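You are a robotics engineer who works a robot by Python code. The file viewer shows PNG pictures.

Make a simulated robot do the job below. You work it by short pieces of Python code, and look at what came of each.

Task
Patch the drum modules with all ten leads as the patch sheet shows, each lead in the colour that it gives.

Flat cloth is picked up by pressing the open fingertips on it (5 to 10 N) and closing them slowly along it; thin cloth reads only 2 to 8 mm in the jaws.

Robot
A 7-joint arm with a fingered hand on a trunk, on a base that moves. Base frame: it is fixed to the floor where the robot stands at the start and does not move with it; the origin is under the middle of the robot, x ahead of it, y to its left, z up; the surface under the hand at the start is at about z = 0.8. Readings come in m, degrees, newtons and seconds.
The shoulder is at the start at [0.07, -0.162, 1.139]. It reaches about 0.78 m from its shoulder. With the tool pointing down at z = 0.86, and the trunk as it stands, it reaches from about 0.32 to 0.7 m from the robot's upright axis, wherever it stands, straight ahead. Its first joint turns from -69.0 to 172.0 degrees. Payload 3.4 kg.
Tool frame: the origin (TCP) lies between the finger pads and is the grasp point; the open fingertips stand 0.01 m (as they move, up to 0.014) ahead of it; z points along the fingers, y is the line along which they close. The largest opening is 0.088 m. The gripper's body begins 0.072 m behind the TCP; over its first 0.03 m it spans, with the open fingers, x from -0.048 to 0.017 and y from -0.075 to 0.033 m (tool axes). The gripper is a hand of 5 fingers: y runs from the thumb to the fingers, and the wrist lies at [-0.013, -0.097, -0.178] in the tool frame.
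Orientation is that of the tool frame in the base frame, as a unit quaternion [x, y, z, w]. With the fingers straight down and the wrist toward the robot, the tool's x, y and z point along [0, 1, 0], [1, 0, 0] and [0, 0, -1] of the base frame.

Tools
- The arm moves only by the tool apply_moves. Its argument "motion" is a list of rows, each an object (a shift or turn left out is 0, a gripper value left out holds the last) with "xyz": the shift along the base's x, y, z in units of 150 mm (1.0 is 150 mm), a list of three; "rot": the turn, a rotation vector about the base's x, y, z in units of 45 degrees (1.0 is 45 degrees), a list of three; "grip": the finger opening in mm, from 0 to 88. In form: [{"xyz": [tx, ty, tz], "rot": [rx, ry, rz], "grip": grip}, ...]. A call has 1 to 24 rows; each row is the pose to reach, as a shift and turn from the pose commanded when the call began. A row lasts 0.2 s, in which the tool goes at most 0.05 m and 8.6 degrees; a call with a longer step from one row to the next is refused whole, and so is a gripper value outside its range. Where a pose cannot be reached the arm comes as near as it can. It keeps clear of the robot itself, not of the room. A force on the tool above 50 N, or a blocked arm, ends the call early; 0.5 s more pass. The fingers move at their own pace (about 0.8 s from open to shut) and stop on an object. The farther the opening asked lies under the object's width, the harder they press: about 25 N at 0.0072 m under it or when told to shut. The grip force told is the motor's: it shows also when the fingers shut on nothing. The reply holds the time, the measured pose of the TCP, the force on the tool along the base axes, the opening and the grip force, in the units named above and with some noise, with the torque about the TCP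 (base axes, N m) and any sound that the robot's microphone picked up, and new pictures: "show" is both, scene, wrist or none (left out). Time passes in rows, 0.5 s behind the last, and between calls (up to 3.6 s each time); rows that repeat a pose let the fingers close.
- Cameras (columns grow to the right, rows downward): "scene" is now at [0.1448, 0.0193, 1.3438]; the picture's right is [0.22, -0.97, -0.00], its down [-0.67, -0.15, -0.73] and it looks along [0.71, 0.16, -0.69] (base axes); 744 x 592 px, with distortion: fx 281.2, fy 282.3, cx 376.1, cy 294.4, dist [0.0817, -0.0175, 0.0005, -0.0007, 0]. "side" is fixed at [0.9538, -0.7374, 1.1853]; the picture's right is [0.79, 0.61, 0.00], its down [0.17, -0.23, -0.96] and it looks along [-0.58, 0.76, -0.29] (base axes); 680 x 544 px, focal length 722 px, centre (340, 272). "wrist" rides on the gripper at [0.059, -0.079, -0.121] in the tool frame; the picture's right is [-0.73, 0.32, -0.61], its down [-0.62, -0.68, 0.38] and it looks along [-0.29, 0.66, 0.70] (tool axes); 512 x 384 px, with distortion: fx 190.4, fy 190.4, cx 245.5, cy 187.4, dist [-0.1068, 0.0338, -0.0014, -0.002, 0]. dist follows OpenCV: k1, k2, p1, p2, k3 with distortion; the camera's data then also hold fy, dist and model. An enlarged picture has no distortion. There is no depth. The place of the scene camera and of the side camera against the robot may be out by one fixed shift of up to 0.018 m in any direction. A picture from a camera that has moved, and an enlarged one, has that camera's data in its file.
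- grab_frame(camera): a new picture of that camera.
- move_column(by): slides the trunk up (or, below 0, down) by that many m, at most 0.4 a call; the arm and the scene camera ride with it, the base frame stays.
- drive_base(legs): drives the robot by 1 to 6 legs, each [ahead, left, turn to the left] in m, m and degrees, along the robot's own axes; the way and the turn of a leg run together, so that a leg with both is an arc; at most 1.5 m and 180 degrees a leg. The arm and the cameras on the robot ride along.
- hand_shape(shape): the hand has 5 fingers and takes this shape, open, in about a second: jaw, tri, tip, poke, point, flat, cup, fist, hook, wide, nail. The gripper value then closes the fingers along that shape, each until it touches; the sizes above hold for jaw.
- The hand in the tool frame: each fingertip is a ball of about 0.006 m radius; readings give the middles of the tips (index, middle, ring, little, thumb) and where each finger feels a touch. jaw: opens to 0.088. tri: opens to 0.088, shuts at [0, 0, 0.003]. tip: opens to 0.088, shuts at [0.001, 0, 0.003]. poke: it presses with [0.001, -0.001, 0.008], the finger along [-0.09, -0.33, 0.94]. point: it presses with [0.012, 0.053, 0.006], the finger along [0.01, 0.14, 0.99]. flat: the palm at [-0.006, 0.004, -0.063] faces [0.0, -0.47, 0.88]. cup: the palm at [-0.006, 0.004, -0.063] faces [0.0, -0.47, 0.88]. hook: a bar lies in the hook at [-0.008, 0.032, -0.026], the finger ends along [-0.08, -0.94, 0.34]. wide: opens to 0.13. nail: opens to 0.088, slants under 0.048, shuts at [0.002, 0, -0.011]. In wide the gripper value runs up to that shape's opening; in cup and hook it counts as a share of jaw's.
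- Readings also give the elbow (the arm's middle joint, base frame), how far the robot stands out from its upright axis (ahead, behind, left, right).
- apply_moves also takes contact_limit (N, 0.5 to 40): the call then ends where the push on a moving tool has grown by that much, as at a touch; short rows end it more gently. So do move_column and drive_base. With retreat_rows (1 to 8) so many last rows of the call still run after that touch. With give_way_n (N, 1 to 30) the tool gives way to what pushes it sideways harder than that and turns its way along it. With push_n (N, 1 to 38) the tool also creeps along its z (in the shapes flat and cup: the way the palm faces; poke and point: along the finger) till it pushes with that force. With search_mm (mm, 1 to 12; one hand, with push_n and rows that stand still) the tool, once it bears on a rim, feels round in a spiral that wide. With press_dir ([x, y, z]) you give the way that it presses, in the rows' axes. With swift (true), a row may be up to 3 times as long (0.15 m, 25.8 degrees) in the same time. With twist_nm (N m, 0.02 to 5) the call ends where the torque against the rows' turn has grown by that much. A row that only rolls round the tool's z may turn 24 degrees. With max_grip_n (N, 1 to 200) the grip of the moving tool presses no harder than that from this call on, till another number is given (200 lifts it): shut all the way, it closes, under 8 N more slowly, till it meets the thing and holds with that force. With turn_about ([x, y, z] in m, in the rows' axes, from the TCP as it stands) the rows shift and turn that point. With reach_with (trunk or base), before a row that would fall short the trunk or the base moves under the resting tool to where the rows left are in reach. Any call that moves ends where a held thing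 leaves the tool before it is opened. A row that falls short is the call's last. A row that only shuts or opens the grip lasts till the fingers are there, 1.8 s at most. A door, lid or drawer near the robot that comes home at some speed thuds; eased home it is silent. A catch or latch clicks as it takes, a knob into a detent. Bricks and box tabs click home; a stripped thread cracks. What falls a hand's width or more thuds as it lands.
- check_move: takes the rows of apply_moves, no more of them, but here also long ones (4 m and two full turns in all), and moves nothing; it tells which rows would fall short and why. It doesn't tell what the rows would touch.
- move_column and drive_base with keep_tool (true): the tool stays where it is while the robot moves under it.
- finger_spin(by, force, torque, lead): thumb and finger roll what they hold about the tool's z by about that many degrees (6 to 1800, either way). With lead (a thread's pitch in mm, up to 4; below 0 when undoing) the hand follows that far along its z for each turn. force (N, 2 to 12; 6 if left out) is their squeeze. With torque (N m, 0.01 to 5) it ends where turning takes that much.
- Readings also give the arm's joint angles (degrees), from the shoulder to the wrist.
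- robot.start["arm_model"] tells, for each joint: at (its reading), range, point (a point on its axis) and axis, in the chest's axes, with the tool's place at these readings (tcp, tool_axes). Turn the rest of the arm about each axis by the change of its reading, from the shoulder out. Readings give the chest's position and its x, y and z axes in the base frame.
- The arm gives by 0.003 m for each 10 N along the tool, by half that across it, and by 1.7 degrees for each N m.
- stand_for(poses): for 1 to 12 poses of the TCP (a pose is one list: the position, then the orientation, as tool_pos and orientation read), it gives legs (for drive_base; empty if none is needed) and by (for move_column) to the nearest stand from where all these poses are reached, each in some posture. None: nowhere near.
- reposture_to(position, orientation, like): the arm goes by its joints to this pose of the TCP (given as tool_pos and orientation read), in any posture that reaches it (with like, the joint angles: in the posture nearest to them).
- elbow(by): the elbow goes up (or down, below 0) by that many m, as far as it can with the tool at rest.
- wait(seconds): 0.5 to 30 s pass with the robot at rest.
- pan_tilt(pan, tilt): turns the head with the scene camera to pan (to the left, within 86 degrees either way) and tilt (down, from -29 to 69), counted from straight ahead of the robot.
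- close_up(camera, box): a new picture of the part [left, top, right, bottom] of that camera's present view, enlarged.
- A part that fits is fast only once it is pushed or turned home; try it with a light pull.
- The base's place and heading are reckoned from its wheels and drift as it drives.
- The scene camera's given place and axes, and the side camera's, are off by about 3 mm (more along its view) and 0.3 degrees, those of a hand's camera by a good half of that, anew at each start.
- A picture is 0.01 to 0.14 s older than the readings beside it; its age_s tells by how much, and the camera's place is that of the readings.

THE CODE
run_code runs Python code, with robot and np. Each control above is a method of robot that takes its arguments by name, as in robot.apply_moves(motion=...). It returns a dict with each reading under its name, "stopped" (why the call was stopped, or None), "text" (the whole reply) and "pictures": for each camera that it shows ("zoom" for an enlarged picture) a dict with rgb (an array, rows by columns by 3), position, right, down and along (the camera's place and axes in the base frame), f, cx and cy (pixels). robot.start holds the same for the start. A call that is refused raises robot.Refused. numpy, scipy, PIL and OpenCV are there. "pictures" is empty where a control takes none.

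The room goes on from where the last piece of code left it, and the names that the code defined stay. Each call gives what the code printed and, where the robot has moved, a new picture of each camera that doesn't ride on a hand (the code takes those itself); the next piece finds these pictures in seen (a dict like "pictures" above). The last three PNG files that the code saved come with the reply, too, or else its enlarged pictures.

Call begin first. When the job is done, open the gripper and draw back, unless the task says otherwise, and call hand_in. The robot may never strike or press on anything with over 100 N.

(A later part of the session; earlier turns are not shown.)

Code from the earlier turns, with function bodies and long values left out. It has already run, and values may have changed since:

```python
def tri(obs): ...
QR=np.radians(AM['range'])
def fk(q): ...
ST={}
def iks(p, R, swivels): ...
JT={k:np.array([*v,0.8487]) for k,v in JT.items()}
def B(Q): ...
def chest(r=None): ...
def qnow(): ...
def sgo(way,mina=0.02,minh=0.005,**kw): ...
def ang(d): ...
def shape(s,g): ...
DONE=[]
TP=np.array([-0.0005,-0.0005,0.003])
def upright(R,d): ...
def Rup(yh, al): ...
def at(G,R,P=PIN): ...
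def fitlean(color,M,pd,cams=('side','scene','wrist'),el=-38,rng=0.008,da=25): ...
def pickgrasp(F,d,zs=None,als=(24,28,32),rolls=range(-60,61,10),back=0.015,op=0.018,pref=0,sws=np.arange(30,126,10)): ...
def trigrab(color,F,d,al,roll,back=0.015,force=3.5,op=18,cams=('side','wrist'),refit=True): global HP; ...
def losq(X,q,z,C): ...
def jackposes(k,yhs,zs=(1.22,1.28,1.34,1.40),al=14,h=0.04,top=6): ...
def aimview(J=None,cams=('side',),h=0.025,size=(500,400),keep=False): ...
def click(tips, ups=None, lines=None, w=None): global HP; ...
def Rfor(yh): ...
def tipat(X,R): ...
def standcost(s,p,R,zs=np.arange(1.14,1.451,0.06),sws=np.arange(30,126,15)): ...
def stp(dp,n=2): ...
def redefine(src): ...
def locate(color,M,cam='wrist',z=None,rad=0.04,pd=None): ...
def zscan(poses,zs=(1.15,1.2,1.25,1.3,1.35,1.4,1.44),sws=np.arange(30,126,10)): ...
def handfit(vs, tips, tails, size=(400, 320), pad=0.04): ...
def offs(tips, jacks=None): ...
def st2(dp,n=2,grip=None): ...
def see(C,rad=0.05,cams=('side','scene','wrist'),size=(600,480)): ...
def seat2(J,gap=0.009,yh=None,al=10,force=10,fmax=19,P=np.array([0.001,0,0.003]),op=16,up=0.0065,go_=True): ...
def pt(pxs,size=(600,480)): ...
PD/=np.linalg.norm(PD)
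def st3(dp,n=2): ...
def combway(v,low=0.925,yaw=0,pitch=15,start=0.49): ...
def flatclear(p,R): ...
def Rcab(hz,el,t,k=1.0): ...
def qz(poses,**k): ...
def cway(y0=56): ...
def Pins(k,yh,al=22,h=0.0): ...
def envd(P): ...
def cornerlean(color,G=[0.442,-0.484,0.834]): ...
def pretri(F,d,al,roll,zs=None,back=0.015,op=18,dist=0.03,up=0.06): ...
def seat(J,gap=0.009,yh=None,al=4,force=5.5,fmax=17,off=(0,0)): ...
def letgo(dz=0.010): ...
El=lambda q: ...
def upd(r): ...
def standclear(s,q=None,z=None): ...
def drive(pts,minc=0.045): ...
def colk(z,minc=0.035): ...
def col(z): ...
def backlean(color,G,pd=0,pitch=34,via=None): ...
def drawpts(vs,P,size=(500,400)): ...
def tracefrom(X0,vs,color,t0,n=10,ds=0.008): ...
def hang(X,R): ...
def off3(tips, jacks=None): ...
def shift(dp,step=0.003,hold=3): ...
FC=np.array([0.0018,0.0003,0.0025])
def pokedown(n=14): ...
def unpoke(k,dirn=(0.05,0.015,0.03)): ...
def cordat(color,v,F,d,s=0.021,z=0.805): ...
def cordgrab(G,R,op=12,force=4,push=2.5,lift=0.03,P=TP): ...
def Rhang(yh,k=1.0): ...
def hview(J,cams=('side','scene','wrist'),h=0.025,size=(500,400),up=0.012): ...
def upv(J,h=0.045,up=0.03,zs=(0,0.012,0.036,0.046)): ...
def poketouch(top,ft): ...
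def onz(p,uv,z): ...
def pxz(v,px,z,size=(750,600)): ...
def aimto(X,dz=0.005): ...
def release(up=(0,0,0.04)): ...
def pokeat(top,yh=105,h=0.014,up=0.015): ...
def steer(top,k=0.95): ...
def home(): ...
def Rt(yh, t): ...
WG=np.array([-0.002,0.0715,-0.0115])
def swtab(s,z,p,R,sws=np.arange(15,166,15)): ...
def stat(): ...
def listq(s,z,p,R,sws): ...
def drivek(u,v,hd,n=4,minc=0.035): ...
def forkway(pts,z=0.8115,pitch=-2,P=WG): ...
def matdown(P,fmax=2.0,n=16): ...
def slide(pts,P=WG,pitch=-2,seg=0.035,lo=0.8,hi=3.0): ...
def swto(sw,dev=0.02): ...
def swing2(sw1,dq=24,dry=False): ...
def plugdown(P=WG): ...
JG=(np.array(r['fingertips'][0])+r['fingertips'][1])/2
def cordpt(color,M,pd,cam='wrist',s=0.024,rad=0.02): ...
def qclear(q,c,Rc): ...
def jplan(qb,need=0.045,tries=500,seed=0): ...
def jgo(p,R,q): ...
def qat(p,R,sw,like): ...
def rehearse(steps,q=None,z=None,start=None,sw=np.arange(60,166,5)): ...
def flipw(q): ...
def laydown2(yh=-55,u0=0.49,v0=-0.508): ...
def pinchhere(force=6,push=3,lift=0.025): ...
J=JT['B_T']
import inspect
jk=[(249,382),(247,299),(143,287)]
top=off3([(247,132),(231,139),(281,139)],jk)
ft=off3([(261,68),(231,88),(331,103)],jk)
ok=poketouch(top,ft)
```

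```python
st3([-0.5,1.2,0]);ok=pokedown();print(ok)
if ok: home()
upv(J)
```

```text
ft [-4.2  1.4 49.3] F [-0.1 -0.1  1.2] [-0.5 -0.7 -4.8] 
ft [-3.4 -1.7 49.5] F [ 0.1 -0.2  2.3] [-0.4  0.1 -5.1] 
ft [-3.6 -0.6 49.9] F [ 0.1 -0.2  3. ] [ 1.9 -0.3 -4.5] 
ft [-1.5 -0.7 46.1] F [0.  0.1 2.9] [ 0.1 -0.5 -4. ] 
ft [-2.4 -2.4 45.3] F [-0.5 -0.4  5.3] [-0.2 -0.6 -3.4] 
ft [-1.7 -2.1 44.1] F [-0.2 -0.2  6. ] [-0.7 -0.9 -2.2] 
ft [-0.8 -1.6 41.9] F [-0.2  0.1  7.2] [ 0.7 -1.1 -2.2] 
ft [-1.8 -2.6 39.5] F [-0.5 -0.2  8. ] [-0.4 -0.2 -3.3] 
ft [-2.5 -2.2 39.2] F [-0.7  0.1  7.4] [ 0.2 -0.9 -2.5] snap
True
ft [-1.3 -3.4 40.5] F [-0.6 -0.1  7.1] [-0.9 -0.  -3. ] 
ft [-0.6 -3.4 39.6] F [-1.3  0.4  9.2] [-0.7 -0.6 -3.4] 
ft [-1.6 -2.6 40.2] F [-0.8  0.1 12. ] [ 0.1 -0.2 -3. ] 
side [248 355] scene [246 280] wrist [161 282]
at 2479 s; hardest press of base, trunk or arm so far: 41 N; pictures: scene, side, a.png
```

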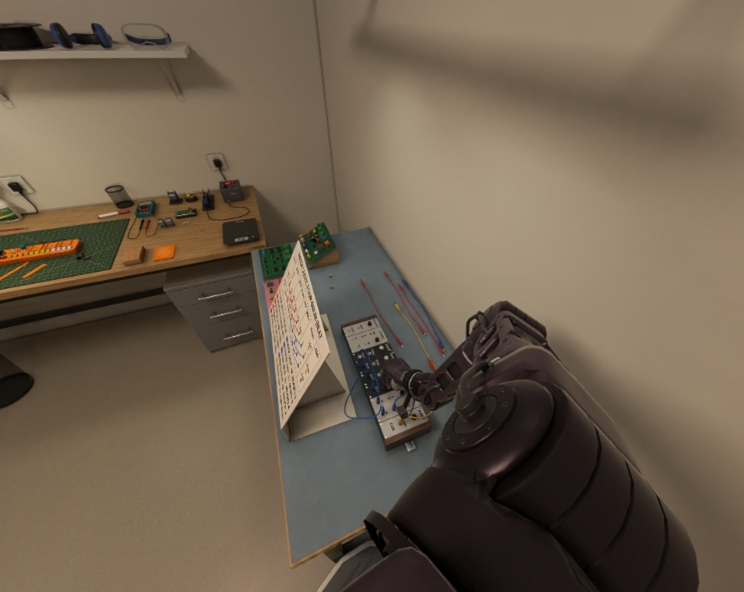

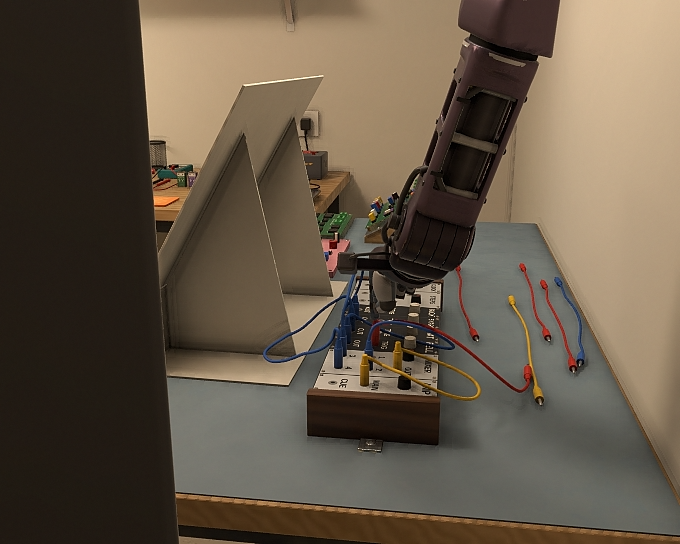

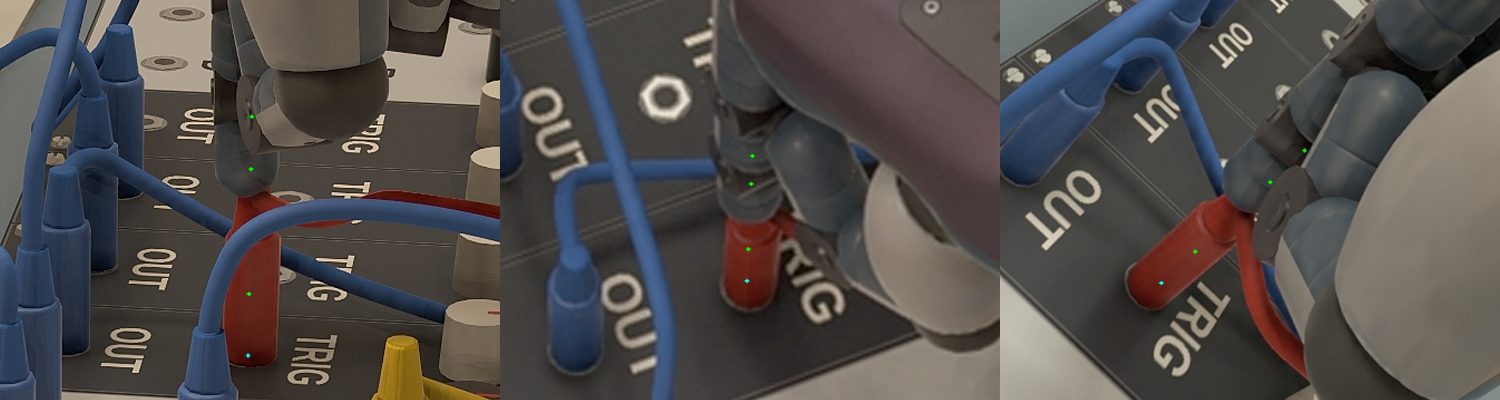

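```python
unpoke('B_T');stat();print(DONE)
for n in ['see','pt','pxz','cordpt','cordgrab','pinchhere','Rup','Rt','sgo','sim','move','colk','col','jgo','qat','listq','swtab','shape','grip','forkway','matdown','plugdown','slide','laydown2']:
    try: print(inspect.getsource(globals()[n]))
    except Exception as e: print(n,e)
```

```text
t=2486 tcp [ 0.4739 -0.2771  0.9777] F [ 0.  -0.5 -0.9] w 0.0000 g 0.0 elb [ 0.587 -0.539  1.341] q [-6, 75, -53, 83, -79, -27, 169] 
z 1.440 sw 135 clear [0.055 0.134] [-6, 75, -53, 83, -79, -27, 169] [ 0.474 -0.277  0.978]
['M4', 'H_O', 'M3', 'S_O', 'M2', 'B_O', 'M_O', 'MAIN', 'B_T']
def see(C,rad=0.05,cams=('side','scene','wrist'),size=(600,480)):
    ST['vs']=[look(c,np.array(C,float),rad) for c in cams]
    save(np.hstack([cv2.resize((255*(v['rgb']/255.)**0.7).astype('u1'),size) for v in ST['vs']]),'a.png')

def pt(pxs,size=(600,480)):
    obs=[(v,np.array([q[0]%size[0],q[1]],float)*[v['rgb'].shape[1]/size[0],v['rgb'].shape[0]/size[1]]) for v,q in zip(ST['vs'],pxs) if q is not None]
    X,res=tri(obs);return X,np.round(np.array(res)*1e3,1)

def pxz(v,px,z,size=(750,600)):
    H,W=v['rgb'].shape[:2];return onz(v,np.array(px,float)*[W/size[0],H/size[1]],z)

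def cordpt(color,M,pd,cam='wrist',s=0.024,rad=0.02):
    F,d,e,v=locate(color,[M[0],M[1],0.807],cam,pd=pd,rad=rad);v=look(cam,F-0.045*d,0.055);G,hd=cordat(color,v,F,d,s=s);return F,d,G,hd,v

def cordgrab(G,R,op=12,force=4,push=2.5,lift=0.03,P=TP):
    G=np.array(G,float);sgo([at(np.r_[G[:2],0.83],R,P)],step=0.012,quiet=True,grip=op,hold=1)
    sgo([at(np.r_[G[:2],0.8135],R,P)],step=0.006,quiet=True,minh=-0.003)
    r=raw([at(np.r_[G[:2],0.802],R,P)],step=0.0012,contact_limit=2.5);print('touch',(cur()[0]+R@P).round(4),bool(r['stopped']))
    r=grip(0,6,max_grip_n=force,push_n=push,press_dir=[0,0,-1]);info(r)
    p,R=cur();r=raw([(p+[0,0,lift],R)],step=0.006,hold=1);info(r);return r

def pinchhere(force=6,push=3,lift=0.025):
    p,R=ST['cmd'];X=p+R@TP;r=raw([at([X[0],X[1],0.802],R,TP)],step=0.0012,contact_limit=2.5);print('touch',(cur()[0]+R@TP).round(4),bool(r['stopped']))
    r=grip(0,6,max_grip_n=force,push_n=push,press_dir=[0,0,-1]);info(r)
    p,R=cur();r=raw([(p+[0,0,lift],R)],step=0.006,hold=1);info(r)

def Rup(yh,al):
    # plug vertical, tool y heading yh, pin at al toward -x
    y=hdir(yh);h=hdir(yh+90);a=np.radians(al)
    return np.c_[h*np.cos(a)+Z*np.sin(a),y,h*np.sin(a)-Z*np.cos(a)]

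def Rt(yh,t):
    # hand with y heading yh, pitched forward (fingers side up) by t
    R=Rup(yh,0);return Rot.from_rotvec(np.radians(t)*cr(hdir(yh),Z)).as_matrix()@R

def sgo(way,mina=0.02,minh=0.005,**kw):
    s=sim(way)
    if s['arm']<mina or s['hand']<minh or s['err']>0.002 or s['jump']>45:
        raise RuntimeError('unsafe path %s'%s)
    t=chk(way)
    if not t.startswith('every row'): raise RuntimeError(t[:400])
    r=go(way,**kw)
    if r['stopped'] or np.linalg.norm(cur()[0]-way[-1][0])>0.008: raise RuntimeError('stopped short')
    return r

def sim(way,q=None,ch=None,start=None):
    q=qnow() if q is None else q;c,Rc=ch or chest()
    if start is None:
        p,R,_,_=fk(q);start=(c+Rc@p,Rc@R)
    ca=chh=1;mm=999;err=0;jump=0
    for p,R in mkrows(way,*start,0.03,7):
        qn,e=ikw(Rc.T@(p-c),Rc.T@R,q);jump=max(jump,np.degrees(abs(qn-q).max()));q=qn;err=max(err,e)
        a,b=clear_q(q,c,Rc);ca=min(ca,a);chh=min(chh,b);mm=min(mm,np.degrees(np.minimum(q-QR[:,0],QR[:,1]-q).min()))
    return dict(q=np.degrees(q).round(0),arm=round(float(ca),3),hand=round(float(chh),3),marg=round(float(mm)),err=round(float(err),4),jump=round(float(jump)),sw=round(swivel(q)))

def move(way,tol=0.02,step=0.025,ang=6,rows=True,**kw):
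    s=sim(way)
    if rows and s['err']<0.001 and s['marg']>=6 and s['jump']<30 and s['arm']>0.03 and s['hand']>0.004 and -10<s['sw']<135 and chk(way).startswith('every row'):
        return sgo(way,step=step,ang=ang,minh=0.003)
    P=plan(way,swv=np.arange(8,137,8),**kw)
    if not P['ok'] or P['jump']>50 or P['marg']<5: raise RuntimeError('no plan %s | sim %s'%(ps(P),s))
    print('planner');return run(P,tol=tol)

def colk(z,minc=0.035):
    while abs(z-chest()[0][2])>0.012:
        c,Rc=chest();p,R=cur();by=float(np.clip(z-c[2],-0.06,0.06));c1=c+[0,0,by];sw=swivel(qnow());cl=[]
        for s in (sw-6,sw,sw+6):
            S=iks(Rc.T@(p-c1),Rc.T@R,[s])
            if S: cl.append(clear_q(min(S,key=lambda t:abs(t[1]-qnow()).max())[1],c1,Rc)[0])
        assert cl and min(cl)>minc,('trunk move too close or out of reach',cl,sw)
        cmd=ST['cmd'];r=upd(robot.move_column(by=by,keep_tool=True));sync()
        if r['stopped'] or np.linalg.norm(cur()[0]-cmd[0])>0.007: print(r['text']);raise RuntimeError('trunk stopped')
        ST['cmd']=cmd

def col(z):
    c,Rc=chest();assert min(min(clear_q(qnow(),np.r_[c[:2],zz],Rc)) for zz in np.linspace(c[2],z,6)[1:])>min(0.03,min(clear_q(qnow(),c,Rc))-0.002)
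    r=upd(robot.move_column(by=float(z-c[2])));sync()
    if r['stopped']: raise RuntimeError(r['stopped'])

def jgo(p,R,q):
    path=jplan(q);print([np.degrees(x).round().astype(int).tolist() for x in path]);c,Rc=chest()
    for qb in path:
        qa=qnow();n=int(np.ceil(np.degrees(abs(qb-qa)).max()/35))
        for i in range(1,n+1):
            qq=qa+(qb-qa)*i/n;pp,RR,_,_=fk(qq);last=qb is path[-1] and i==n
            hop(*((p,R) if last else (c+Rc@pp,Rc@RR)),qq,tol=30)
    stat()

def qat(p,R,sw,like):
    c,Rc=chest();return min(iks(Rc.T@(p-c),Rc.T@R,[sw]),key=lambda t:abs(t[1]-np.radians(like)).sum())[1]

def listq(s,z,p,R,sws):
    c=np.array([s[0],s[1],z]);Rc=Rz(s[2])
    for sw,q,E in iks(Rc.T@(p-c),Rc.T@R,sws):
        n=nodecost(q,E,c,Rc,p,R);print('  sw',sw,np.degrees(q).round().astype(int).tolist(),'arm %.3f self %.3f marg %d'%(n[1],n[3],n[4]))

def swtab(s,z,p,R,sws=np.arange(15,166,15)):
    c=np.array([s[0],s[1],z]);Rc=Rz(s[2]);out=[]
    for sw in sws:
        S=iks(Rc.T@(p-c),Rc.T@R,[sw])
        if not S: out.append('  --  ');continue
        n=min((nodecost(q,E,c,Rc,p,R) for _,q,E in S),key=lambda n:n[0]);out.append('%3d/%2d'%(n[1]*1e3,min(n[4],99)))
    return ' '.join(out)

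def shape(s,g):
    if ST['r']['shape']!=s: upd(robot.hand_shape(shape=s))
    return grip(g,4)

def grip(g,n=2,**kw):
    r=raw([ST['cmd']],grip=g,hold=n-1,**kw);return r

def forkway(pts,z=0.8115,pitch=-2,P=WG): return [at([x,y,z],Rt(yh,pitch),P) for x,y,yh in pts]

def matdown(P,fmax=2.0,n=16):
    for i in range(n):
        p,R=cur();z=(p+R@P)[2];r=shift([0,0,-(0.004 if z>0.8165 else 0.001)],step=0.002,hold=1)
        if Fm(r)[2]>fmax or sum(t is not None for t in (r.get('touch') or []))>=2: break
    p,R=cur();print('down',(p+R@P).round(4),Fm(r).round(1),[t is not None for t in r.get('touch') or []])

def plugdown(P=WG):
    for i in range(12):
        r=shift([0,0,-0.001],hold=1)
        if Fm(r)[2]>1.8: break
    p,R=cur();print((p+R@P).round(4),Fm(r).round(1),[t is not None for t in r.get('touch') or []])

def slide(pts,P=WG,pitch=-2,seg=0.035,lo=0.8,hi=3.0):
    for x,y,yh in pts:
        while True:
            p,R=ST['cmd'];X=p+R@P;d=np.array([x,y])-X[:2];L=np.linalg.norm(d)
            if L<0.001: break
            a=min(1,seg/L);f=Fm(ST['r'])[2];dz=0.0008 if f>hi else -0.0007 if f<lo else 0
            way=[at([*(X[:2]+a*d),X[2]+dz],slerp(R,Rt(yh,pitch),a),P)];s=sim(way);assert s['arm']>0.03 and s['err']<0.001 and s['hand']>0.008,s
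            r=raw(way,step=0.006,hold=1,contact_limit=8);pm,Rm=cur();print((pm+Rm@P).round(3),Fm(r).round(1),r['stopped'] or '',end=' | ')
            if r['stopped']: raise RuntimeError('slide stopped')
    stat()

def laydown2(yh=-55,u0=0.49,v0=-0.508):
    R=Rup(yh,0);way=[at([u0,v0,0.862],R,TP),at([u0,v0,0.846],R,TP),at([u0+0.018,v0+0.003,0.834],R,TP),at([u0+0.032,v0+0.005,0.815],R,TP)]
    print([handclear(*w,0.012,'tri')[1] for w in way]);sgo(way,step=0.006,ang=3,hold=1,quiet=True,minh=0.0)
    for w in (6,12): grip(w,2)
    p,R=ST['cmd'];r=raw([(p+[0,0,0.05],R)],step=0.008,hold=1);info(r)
at 2486 s; hardest press of base, trunk or arm so far: 41 N; pictures: scene, side
```

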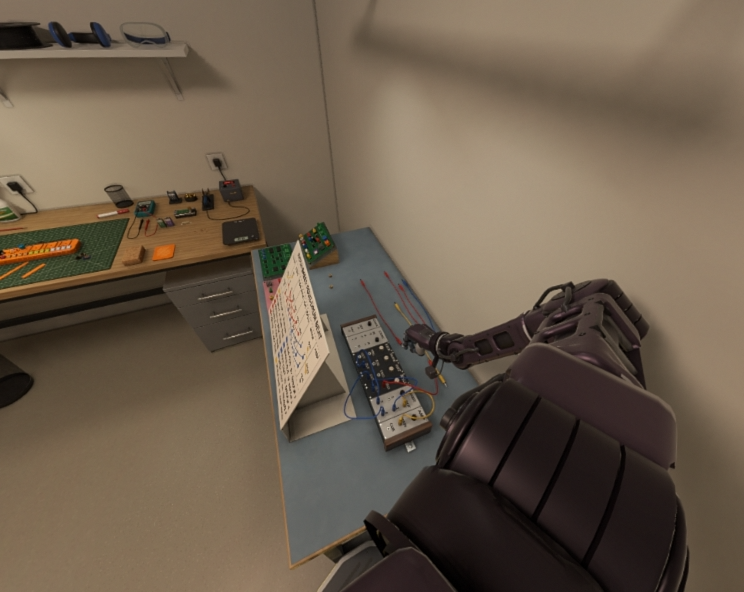

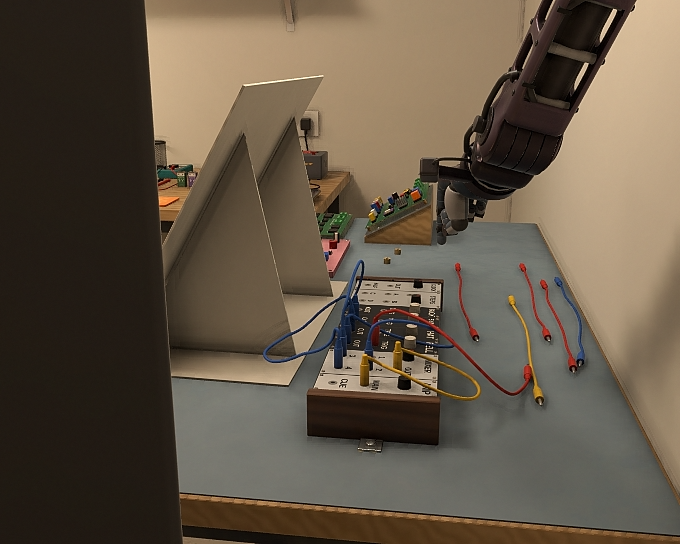

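```python
see([0.57,-0.30,0.81],0.09)
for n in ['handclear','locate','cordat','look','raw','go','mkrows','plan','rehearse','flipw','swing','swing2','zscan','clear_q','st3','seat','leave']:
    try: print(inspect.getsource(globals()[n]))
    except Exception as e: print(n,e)
print(TP,WG,JG)
```

```text
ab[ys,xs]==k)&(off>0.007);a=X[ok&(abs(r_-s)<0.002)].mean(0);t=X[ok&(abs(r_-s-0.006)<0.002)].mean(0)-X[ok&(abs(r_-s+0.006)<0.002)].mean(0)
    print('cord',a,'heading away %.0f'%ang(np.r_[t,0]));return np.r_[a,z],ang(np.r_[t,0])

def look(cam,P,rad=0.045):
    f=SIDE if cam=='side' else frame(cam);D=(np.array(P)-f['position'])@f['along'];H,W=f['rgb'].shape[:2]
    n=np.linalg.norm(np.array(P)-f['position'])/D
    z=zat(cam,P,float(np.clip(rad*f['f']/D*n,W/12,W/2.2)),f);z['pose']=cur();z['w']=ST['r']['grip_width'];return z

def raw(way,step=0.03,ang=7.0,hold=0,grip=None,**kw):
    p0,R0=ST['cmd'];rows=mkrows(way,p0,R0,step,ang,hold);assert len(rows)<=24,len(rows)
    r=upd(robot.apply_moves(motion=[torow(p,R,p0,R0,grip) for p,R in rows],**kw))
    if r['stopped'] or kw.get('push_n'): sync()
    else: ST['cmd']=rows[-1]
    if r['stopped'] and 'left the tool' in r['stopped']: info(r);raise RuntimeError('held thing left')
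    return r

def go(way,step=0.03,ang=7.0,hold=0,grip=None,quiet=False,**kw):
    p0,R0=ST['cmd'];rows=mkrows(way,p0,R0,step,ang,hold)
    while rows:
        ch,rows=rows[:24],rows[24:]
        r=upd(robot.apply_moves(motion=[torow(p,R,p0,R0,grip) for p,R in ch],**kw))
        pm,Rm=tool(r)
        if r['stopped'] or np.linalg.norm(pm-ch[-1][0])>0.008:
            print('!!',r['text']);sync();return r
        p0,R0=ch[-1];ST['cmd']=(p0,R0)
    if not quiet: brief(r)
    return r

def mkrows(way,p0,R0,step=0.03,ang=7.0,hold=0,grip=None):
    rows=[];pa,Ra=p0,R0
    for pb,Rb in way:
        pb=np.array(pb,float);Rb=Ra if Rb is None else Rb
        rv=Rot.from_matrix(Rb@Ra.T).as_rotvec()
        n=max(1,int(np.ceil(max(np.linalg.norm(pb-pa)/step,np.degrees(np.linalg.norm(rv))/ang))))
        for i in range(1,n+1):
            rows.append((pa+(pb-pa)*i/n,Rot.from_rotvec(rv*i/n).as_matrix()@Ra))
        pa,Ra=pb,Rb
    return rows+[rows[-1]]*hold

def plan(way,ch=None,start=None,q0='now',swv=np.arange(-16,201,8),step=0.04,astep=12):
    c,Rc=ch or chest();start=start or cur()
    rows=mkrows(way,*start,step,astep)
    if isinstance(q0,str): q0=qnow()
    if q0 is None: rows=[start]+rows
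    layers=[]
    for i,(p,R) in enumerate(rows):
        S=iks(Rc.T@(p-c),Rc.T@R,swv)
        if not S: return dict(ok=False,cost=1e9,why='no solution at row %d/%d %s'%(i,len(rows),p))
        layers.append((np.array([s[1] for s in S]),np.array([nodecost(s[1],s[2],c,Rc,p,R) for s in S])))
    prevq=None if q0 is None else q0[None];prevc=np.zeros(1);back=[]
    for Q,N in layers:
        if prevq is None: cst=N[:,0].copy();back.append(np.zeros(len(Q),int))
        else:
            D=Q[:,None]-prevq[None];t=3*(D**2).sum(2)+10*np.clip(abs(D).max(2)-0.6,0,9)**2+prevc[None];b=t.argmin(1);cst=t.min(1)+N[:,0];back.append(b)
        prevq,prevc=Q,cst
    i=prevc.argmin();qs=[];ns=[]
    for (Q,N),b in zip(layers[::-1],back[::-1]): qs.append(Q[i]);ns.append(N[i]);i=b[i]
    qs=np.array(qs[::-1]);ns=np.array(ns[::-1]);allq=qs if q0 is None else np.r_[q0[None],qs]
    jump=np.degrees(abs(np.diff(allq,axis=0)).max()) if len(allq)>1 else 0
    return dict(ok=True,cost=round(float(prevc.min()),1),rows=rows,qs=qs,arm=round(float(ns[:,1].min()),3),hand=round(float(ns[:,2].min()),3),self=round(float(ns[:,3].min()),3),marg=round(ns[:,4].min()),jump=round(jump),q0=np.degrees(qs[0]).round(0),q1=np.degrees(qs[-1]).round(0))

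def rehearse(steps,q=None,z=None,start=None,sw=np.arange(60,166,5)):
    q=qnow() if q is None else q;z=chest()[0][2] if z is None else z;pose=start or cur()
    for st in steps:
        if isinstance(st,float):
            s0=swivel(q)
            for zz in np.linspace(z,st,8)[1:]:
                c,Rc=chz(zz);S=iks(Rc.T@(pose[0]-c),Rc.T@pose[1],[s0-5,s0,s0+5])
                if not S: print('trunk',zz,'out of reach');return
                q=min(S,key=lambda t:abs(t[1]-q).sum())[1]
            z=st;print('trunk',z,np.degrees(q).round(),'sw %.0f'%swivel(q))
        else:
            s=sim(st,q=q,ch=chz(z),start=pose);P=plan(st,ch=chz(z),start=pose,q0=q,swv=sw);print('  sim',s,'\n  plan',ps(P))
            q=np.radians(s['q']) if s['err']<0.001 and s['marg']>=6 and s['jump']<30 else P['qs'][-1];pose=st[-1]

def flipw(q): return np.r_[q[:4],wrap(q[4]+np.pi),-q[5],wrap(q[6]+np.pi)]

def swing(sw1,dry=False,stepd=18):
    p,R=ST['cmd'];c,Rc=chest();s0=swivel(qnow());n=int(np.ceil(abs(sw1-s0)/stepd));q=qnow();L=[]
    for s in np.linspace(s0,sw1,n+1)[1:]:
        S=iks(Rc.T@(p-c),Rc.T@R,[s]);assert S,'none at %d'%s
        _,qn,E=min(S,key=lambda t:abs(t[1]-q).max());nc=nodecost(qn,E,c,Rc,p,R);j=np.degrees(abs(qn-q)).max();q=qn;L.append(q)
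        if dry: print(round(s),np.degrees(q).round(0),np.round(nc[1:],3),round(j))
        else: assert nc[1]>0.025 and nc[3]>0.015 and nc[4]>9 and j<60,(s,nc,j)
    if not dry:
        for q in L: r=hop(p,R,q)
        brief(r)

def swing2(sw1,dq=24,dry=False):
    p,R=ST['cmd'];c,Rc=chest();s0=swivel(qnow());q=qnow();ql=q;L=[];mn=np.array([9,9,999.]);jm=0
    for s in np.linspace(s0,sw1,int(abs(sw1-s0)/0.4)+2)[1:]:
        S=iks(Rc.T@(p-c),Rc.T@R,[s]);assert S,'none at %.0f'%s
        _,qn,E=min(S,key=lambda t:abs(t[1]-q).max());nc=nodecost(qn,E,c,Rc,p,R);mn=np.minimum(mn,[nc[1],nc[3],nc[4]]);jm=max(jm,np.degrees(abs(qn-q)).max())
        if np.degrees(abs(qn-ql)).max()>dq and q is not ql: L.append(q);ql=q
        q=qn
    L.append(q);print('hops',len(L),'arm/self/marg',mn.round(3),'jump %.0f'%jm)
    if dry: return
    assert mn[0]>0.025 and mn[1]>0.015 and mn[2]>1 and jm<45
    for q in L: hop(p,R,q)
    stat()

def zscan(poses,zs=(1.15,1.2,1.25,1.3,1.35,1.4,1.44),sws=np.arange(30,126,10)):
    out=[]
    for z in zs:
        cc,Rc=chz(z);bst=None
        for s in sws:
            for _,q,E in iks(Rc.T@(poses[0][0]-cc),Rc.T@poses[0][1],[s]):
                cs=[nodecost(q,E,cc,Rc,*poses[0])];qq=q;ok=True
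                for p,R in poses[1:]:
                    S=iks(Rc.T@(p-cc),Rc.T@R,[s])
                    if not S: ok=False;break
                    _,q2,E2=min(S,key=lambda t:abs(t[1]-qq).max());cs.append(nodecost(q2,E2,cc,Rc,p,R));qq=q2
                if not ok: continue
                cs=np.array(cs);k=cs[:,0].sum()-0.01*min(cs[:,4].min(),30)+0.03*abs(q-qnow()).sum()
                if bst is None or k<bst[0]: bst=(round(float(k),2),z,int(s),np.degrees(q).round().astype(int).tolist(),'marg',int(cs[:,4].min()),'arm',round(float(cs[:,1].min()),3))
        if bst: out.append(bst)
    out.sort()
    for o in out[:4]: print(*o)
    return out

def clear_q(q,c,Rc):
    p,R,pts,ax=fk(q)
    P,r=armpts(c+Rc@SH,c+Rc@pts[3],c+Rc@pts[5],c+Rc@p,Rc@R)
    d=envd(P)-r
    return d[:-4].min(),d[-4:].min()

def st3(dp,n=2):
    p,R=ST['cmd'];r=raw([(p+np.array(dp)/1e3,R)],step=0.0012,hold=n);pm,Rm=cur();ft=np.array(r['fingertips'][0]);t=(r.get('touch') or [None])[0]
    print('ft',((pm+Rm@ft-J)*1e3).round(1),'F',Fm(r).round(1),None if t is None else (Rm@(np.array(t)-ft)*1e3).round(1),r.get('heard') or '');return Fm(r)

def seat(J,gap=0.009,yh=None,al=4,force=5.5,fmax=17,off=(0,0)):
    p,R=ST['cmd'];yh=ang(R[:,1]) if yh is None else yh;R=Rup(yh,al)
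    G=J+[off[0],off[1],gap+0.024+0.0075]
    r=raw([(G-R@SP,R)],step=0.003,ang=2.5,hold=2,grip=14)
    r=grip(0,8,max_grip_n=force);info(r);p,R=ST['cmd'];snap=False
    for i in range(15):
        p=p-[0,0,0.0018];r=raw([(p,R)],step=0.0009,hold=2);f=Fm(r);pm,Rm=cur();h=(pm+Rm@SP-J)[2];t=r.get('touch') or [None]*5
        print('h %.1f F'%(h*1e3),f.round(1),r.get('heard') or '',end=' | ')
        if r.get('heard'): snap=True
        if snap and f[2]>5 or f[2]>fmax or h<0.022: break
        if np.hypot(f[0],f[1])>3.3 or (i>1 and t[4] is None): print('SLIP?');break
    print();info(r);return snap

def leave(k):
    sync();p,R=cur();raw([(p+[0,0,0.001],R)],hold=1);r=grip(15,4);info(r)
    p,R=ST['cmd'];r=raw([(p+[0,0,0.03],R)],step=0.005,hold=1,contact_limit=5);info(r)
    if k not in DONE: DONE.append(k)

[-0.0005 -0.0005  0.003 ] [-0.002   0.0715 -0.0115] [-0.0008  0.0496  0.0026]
at 2486 s; hardest press of base, trunk or arm so far: 41 N; pictures: a.png
```

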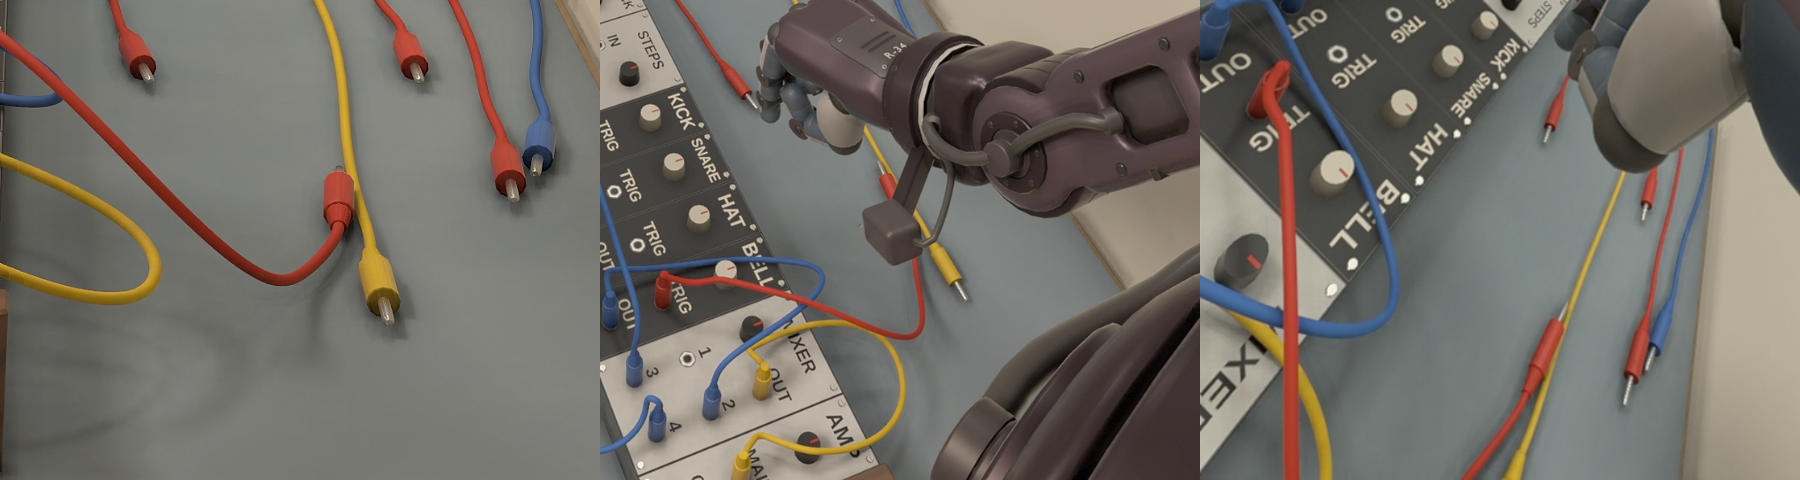

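```python
see([0.58,-0.30,0.815],0.055)
```

```text
at 2486 s; hardest press of base, trunk or arm so far: 41 N; pictures: a.png
```

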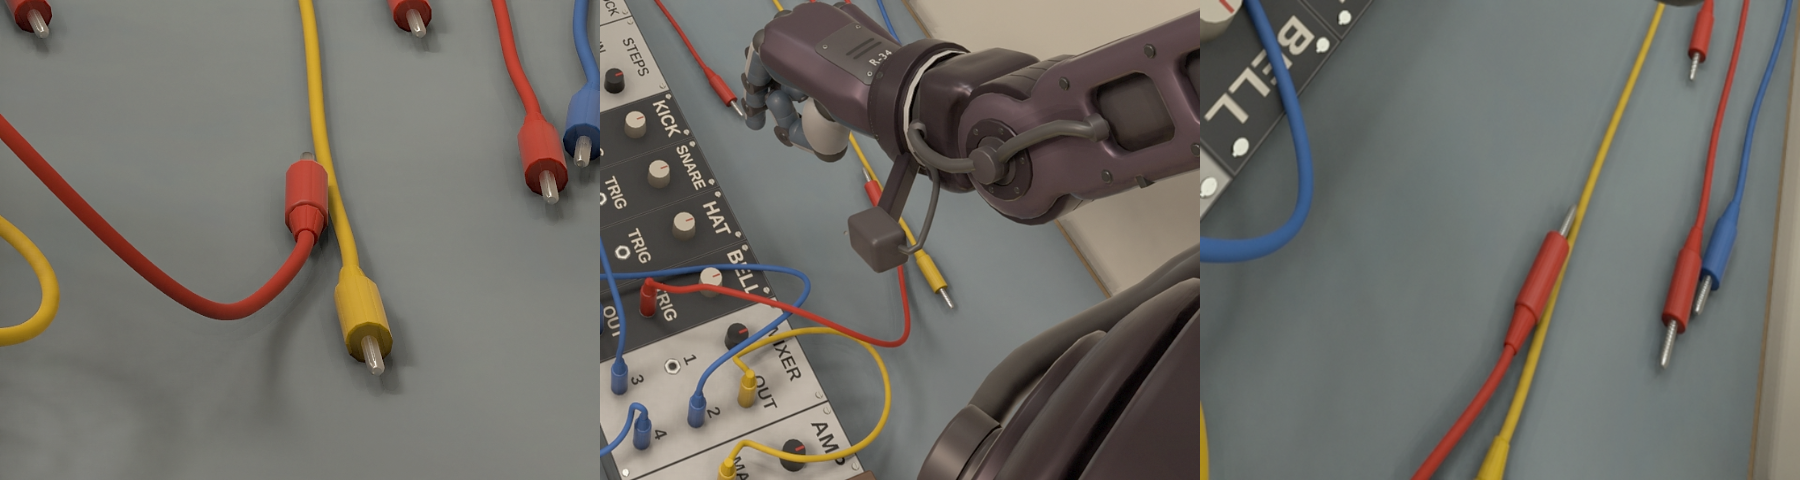

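```python
def poly3(pa,pb,ia=0,ib=2,size=(600,480)):
    # pa, pb: clicked polylines in two views of see(); returns 3D points for pa's points
    va,vb=ST['vs'][ia],ST['vs'][ib];sc=lambda v,q:np.array([q[0]%size[0],q[1]],float)*[v['rgb'].shape[1]/size[0],v['rgb'].shape[0]/size[1]]
    pb_=np.array([sc(vb,q) for q in pb]);D=np.concatenate([np.linspace(a,b,40) for a,b in zip(pb_[:-1],pb_[1:])]);out=[]
    for q in pa:
        c=[tri([(va,sc(va,q)),(vb,w)]) for w in D];X,res=min(c,key=lambda t:t[1].sum());out.append(X);print(X.round(4),(res*1e3).round(1))
    return np.array(out)
print(pt([(308,154),None,(1573,208)]),pt([(307,237),None,(1511,346)]))
C3=poly3([(1511,346),(1497,375),(1480,398),(1450,436),(1422,475)],[(307,237),(296,262),(270,292),(245,308),(222,312),(190,300),(150,270)],2,0)
print(pt([(376,374),(952,305),None]),pt([(350,268),(920,252),(1503,438)]))
```

```text
(array([ 0.5868, -0.2394,  0.8088]), array([1.5, 1.5])) (array([ 0.5823, -0.2843,  0.8077]), array([1.3, 1.3]))
[ 0.5825 -0.2831  0.8042] [0. 0.]
[ 0.5806 -0.2919  0.8058] [0. 0.]
[ 0.5777 -0.2991  0.806 ] [0. 0.]
[ 0.5729 -0.3103  0.8063] [0. 0.]
[ 0.5683 -0.321   0.8086] [0. 0.]
(array([ 0.5919, -0.3477,  0.8067]), array([0.4, 0.4])) (array([ 0.5895, -0.306 ,  0.8105]), array([1.2, 3.1, 3.4]))
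at 2486 s; hardest press of base, trunk or arm so far: 41 N; pictures: none, as the robot has not moved
```

```python
c,Rc=chest();S0=(c[0],c[1],ang(Rc[:,0]));print(S0)
print('sw   ',' '.join('%6d'%s for s in np.arange(15,166,15)))
for nm,(p,R) in {'pinch-10':at([0.571,-0.314,0.808],Rup(-10,0),TP),'pinch0':at([0.571,-0.314,0.808],Rup(0,0),TP),'mid':at([0.52,-0.22,0.95],Rup(50,0),TP),'B85':at([0.427,-0.138,0.93],Rup(85,0),TP),'B105':at([0.427,-0.128,0.93],Rup(105,0),TP),'pokeB':at(JT['B']+[0,0,0.04],upright(Rup(105,0),PD),FC)}.items():
    print(nm)
    for z in (1.1,1.16,1.22,1.28,1.34,1.4): print(z,swtab(S0,z,p,R))
```

```text
(np.float64(0.2101464964805429), np.float64(-0.79629752260043), np.float64(114.68124533935104))
sw        15     30     45     60     75     90    105    120    135    150    165
pinch-10
1.1   --     --     --     --     --     --     --     --    85/ 6 120/19 125/16
1.16   --     --     --     --     --     --     --     --    87/ 8 119/10 126/ 7
1.22   --     --     --     --     --     --     --    77/ 2  95/ 5   --     --  
1.28   --     --     --     --     --     --     --    96/ 7 112/16 125/ 2   --  
1.34 105/ 1   --     --     --   112/ 0 115/ 3 118/ 8 121/14 123/21 125/18   --  
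1.4 115/18 115/17 116/16 117/16 118/17 119/18 120/18 121/18 122/18 123/18 123/13
pinch0
1.1   --     --     --     --     --     --     --     --    78/ 9 114/22 125/16
1.16   --     --     --     --     --     --     --     --    79/11 112/13 126/ 9
1.22   --     --     --     --     --     --     --    68/ 4  87/ 3   --     --  
1.28   --     --     --     --     --     --    82/ 2  87/ 9 102/18 125/ 1   --  
1.34 104/ 6 105/ 3 107/ 2 109/ 1 112/ 3 115/ 6 113/10 117/16 123/23 125/18   --  
1.4 113/21 114/19 115/18 116/17 117/18 119/20 120/23 122/26 123/28 124/28 125/12
mid
1.1   --     --     --     --     --     --    50/ 7  71/19 103/22 144/12 168/ 2
1.16   --     --     --     --     --    42/ 0  47/10  65/21  95/28 134/17 169/ 8
1.22   --     --     --     --     --    46/ 4  49/13  64/23  90/33 127/23 170/13
1.28   --     --     --     --    68/ 3  56/ 9  55/17  67/ 3  91/15 125/15 166/11
1.34 164/ 3 171/ 3 141/ 4 108/ 7  84/10  70/15  68/21  77/28   --     --     --  
1.4 160/15 169/14 157/15 127/16 104/19  91/23  87/27  94/32 111/21   --     --  
B85
1.1   --     --     --     --    90/ 7  84/17  90/18 108/30 136/22 137/12 131/ 3
1.16   --     --     --   111/ 4  93/12  86/21  90/22 107/16 133/22 137/16 132/ 7
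1.22   --   109/ 0 136/ 5 120/11 101/18  92/27  96/36 110/ 5 134/ 6 137/ 9 132/ 9
1.28 136/ 6 140/ 9 143/14 132/19 114/26 105/33 107/40 119/23   --     --     --  
1.34 131/18 137/20 140/24 142/29 133/34 125/40 126/46 136/37 139/11   --     --  
1.4 121/31 132/33 136/36 138/40 139/44 140/44 139/44 138/44 136/24 133/ 4   --  
B105
1.1   --     --     --   105/ 6  90/15  85/26  90/15 106/28 131/24 164/ 9 157/ 6
1.16   --     --   113/ 3 110/12  93/21  87/31  91/25 105/13 128/19 160/14 160/10
1.22   --   122/ 4 144/10 119/18 102/27  94/36  96/46 109/ 9 130/ 3 159/ 7 160/ 6
1.28 152/ 8 166/13 157/19 133/26 116/34 108/42 109/51 119/27 137/ 1   --     --  
1.34 147/18 161/23 168/28 153/35 138/42 131/48 131/48 138/41 153/16   --     --  
1.4 135/31 148/31 157/31 164/31 165/31 166/31 166/31 165/31 163/29 160/10   --  
pokeB
1.1  -6/ 3  13/11  49/20  87/30  66/40  57/47  60/ 8  76/31 102/27 137/22 158/12
1.16  34/12  53/20  80/28  98/37  76/46  66/52  67/52   --   103/12 136/13 160/11
1.22  80/21  92/29 111/37 113/45  91/54  80/59  79/59  89/31   --     --     --  
1.28 121/31 131/38 134/46 132/54 112/62 100/62  98/62 106/26 123/17   --     --  
1.34 138/40 139/47 141/47 143/47 141/47 132/47 129/47 134/47 147/32 159/10   --  
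1.4 148/22 148/22 149/22 150/22 151/22 153/22 154/22 156/22 157/22 155/22 146/ 6
at 2486 s; hardest press of base, trunk or arm so far: 41 N; pictures: none, as the robot has not moved
```

```python
colk(1.40);shape('tri',8);stat()
G=np.array([0.571,-0.314]);pa=at([*G,0.90],Rup(-5,0),TP)
listq(S0,chest()[0][2],*pa,[105,120,135])
for sw in (110,125):
  c,Rc=chest()
  for _,q,E in iks(Rc.T@(pa[0]-c),Rc.T@pa[1],[sw]):
    if (np.minimum(q-QR[:,0],QR[:,1]-q).min()<0.1): continue
    print(sw,np.degrees(q).round())
    rehearse([[at([*G,0.806],Rup(-5,0),TP)],[at([0.55,-0.29,0.90],Rup(5,0),TP),at([0.51,-0.20,0.95],Rup(50,0),TP),at([0.427,-0.138,0.95],Rup(90,0),TP)]],q=q,start=pa)
```

```text
z 1.403 sw 139 clear [0.045 0.133] [-10, 83, -50, 92, -71, -28, 165] [ 0.474 -0.277  0.977]
  sw 105 [14, 63, -51, 71, 40, -76, 138] arm 0.102 self 0.177 marg 5
  sw 105 [14, 63, -51, 71, -140, 76, -42] arm 0.102 self 0.177 marg 5
  sw 120 [31, 66, -79, 71, 49, -69, 145] arm 0.106 self 0.182 marg 11
  sw 120 [31, 66, -79, 71, -131, 69, -35] arm 0.106 self 0.182 marg 11
  sw 135 [51, 66, -110, 71, 59, -62, 151] arm 0.120 self 0.183 marg 19
  sw 135 [51, 66, -110, 71, -121, 62, -29] arm 0.120 self 0.183 marg 19
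110 [ 19.  64. -59.  71.  43. -74. 140.]
  sim {'q': array([ 23.,  43., -61.,  33.,  40., -57., 130.]), 'arm': 0.086, 'hand': 0.046, 'marg': 10, 'err': 0.0, 'jump': 14, 'sw': 105} 
  plan {'ok': True, 'cost': 1.2, 'arm': 0.119, 'hand': 0.046, 'self': 0.136, 'marg': 12, 'jump': 18, 'q0': array([ 20.,  59., -62.,  62.,  42., -69., 139.]), 'q1': array([ 24.,  44., -67.,  33.,  43., -56., 131.])}
  sim {'q': array([ 43.,  59., -75.,  60.,  48., -26.,  51.]), 'arm': 0.103, 'hand': 0.061, 'marg': 9, 'err': 0.0, 'jump': 14, 'sw': 104} 
  plan {'ok': True, 'cost': 2.7, 'arm': 0.115, 'hand': 0.067, 'self': 0.157, 'marg': 17, 'jump': 18, 'q0': array([ 26.,  53., -72.,  51.,  44., -62., 137.]), 'q1': array([  70.,   57., -125.,   60.,   42.,  -14.,   85.])}
110 [  19.   64.  -59.   71. -137.   74.  -40.]
  sim {'q': array([  23.,   43.,  -61.,   33., -140.,   57.,  -50.]), 'arm': 0.086, 'hand': 0.046, 'marg': 10, 'err': 0.0, 'jump': 14, 'sw': 105} 
  plan {'ok': True, 'cost': 1.2, 'arm': 0.119, 'hand': 0.046, 'self': 0.136, 'marg': 12, 'jump': 18, 'q0': array([  20.,   59.,  -62.,   62., -138.,   69.,  -41.]), 'q1': array([  24.,   44.,  -67.,   33., -137.,   56.,  -49.])}
  sim {'q': array([  43.,   59.,  -75.,   60., -132.,   26., -129.]), 'arm': 0.103, 'hand': 0.061, 'marg': 9, 'err': 0.0, 'jump': 14, 'sw': 104} 
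  plan {'ok': True, 'cost': 3.0, 'arm': 0.115, 'hand': 0.067, 'self': 0.157, 'marg': 16, 'jump': 18, 'q0': array([  26.,   53.,  -72.,   51., -136.,   62.,  -43.]), 'q1': array([  66.,   58., -117.,   60., -135.,   16., -102.])}
125 [ 37.  67. -89.  71.  52. -67. 147.]
  sim {'q': array([ 31.,  45., -88.,  33.,  58., -52., 136.]), 'arm': 0.086, 'hand': 0.046, 'marg': 17, 'err': 0.0, 'jump': 14, 'sw': 128} 
  plan {'ok': True, 'cost': 0.9, 'arm': 0.12, 'hand': 0.046, 'self': 0.139, 'marg': 18, 'jump': 18, 'q0': array([ 34.,  61., -87.,  62.,  52., -63., 145.]), 'q1': array([ 30.,  45., -85.,  33.,  55., -53., 135.])}
  sim {'q': array([  59.,   59., -104.,   60.,   48.,  -19.,   67.]), 'arm': 0.109, 'hand': 0.061, 'marg': 16, 'err': 0.0, 'jump': 14, 'sw': 122} 
  plan {'ok': True, 'cost': 2.0, 'arm': 0.12, 'hand': 0.067, 'self': 0.16, 'marg': 19, 'jump': 18, 'q0': array([ 36.,  54., -94.,  51.,  55., -56., 143.]), 'q1': array([  70.,   57., -125.,   60.,   42.,  -14.,   85.])}
125 [  37.   67.  -89.   71. -128.   67.  -33.]
  sim {'q': array([  31.,   45.,  -88.,   33., -122.,   52.,  -44.]), 'arm': 0.086, 'hand': 0.046, 'marg': 17, 'err': 0.0, 'jump': 14, 'sw': 128} 
  plan {'ok': True, 'cost': 0.9, 'arm': 0.12, 'hand': 0.046, 'self': 0.139, 'marg': 18, 'jump': 18, 'q0': array([  34.,   61.,  -87.,   62., -128.,   63.,  -35.]), 'q1': array([  30.,   45.,  -85.,   33., -125.,   53.,  -45.])}
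  sim {'q': array([  59.,   59., -104.,   60., -132.,   19., -113.]), 'arm': 0.109, 'hand': 0.061, 'marg': 16, 'err': 0.0, 'jump': 14, 'sw': 122} 
  plan {'ok': True, 'cost': 2.3, 'arm': 0.12, 'hand': 0.067, 'self': 0.16, 'marg': 18, 'jump': 18, 'q0': array([  36.,   54.,  -94.,   51., -125.,   56.,  -37.]), 'q1': array([  70.,   57., -125.,   60., -138.,   14.,  -95.])}
at 2490 s; hardest press of base, trunk or arm so far: 41 N; pictures: scene, side
```

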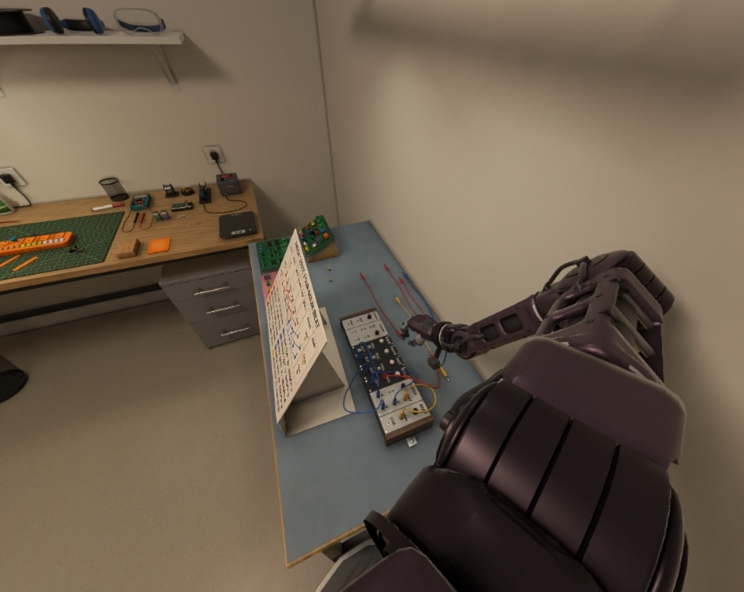

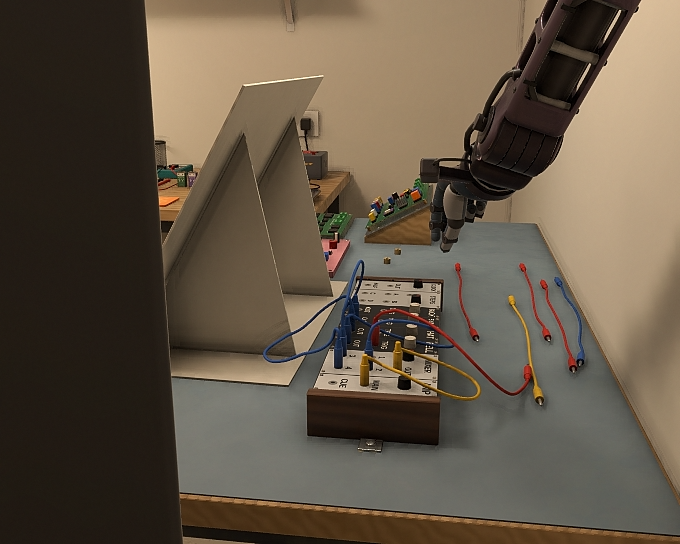

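```python
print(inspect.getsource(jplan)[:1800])
pb=at([*G,0.97],Rup(-5,0),TP);q=qat(*pb,128,[37,67,-89,71,52,-67,147]);print(np.degrees(q).round())
path=jplan(q);c,Rc=chest();qa=qnow()
for qb in path:
    print([ (c+Rc@fk(qa+(qb-qa)*t)[0]).round(3).tolist() for t in (0.25,0.5,0.75,1)]);qa=qb
```

```text
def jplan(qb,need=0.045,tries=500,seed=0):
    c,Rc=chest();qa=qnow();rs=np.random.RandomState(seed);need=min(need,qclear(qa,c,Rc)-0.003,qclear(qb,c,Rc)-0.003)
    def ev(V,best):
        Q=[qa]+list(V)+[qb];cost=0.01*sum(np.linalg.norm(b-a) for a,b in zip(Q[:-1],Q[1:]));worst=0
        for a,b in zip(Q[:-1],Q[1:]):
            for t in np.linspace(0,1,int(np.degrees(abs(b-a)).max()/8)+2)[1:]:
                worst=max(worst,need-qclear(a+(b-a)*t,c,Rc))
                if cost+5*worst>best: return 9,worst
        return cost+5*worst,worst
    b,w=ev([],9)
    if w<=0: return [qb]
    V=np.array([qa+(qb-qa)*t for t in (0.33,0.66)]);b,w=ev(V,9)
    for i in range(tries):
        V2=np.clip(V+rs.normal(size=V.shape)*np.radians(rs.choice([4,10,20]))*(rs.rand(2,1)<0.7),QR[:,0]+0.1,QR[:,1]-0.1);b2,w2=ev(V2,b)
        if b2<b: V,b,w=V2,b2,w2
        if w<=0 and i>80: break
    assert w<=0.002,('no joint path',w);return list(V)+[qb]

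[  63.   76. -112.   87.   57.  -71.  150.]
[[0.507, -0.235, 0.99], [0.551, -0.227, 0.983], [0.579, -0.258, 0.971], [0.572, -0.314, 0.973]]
at 2490 s; hardest press of base, trunk or arm so far: 41 N; pictures: none, as the robot has not moved
```

```python
jgo(*pb,q);sgo([at([*G,0.845],Rup(-5,0),TP)],step=0.012,hold=2,grip=8);stat();see([0.577,-0.305,0.815],0.045)
```

```text
[[63, 76, -112, 87, 57, -71, 150]]
z 1.400 sw 126 clear [0.082 0.09 ] [59, 77, -107, 88, 56, -73, 149] [ 0.572 -0.312  0.973]
t=2498 tcp [ 0.571  -0.3133  0.8479] F [ 0.8 -0.6  0.1] w 0.0087 g 0.1 elb [ 0.489 -0.451  1.253] q [43, 56, -109, 55, 62, -54, 148] 
z 1.400 sw 140 clear [0.125 0.077] [43, 56, -109, 55, 63, -54, 148] [ 0.571 -0.313  0.848]
at 2498 s; hardest press of base, trunk or arm so far: 41 N; pictures: scene, side, a.png
```

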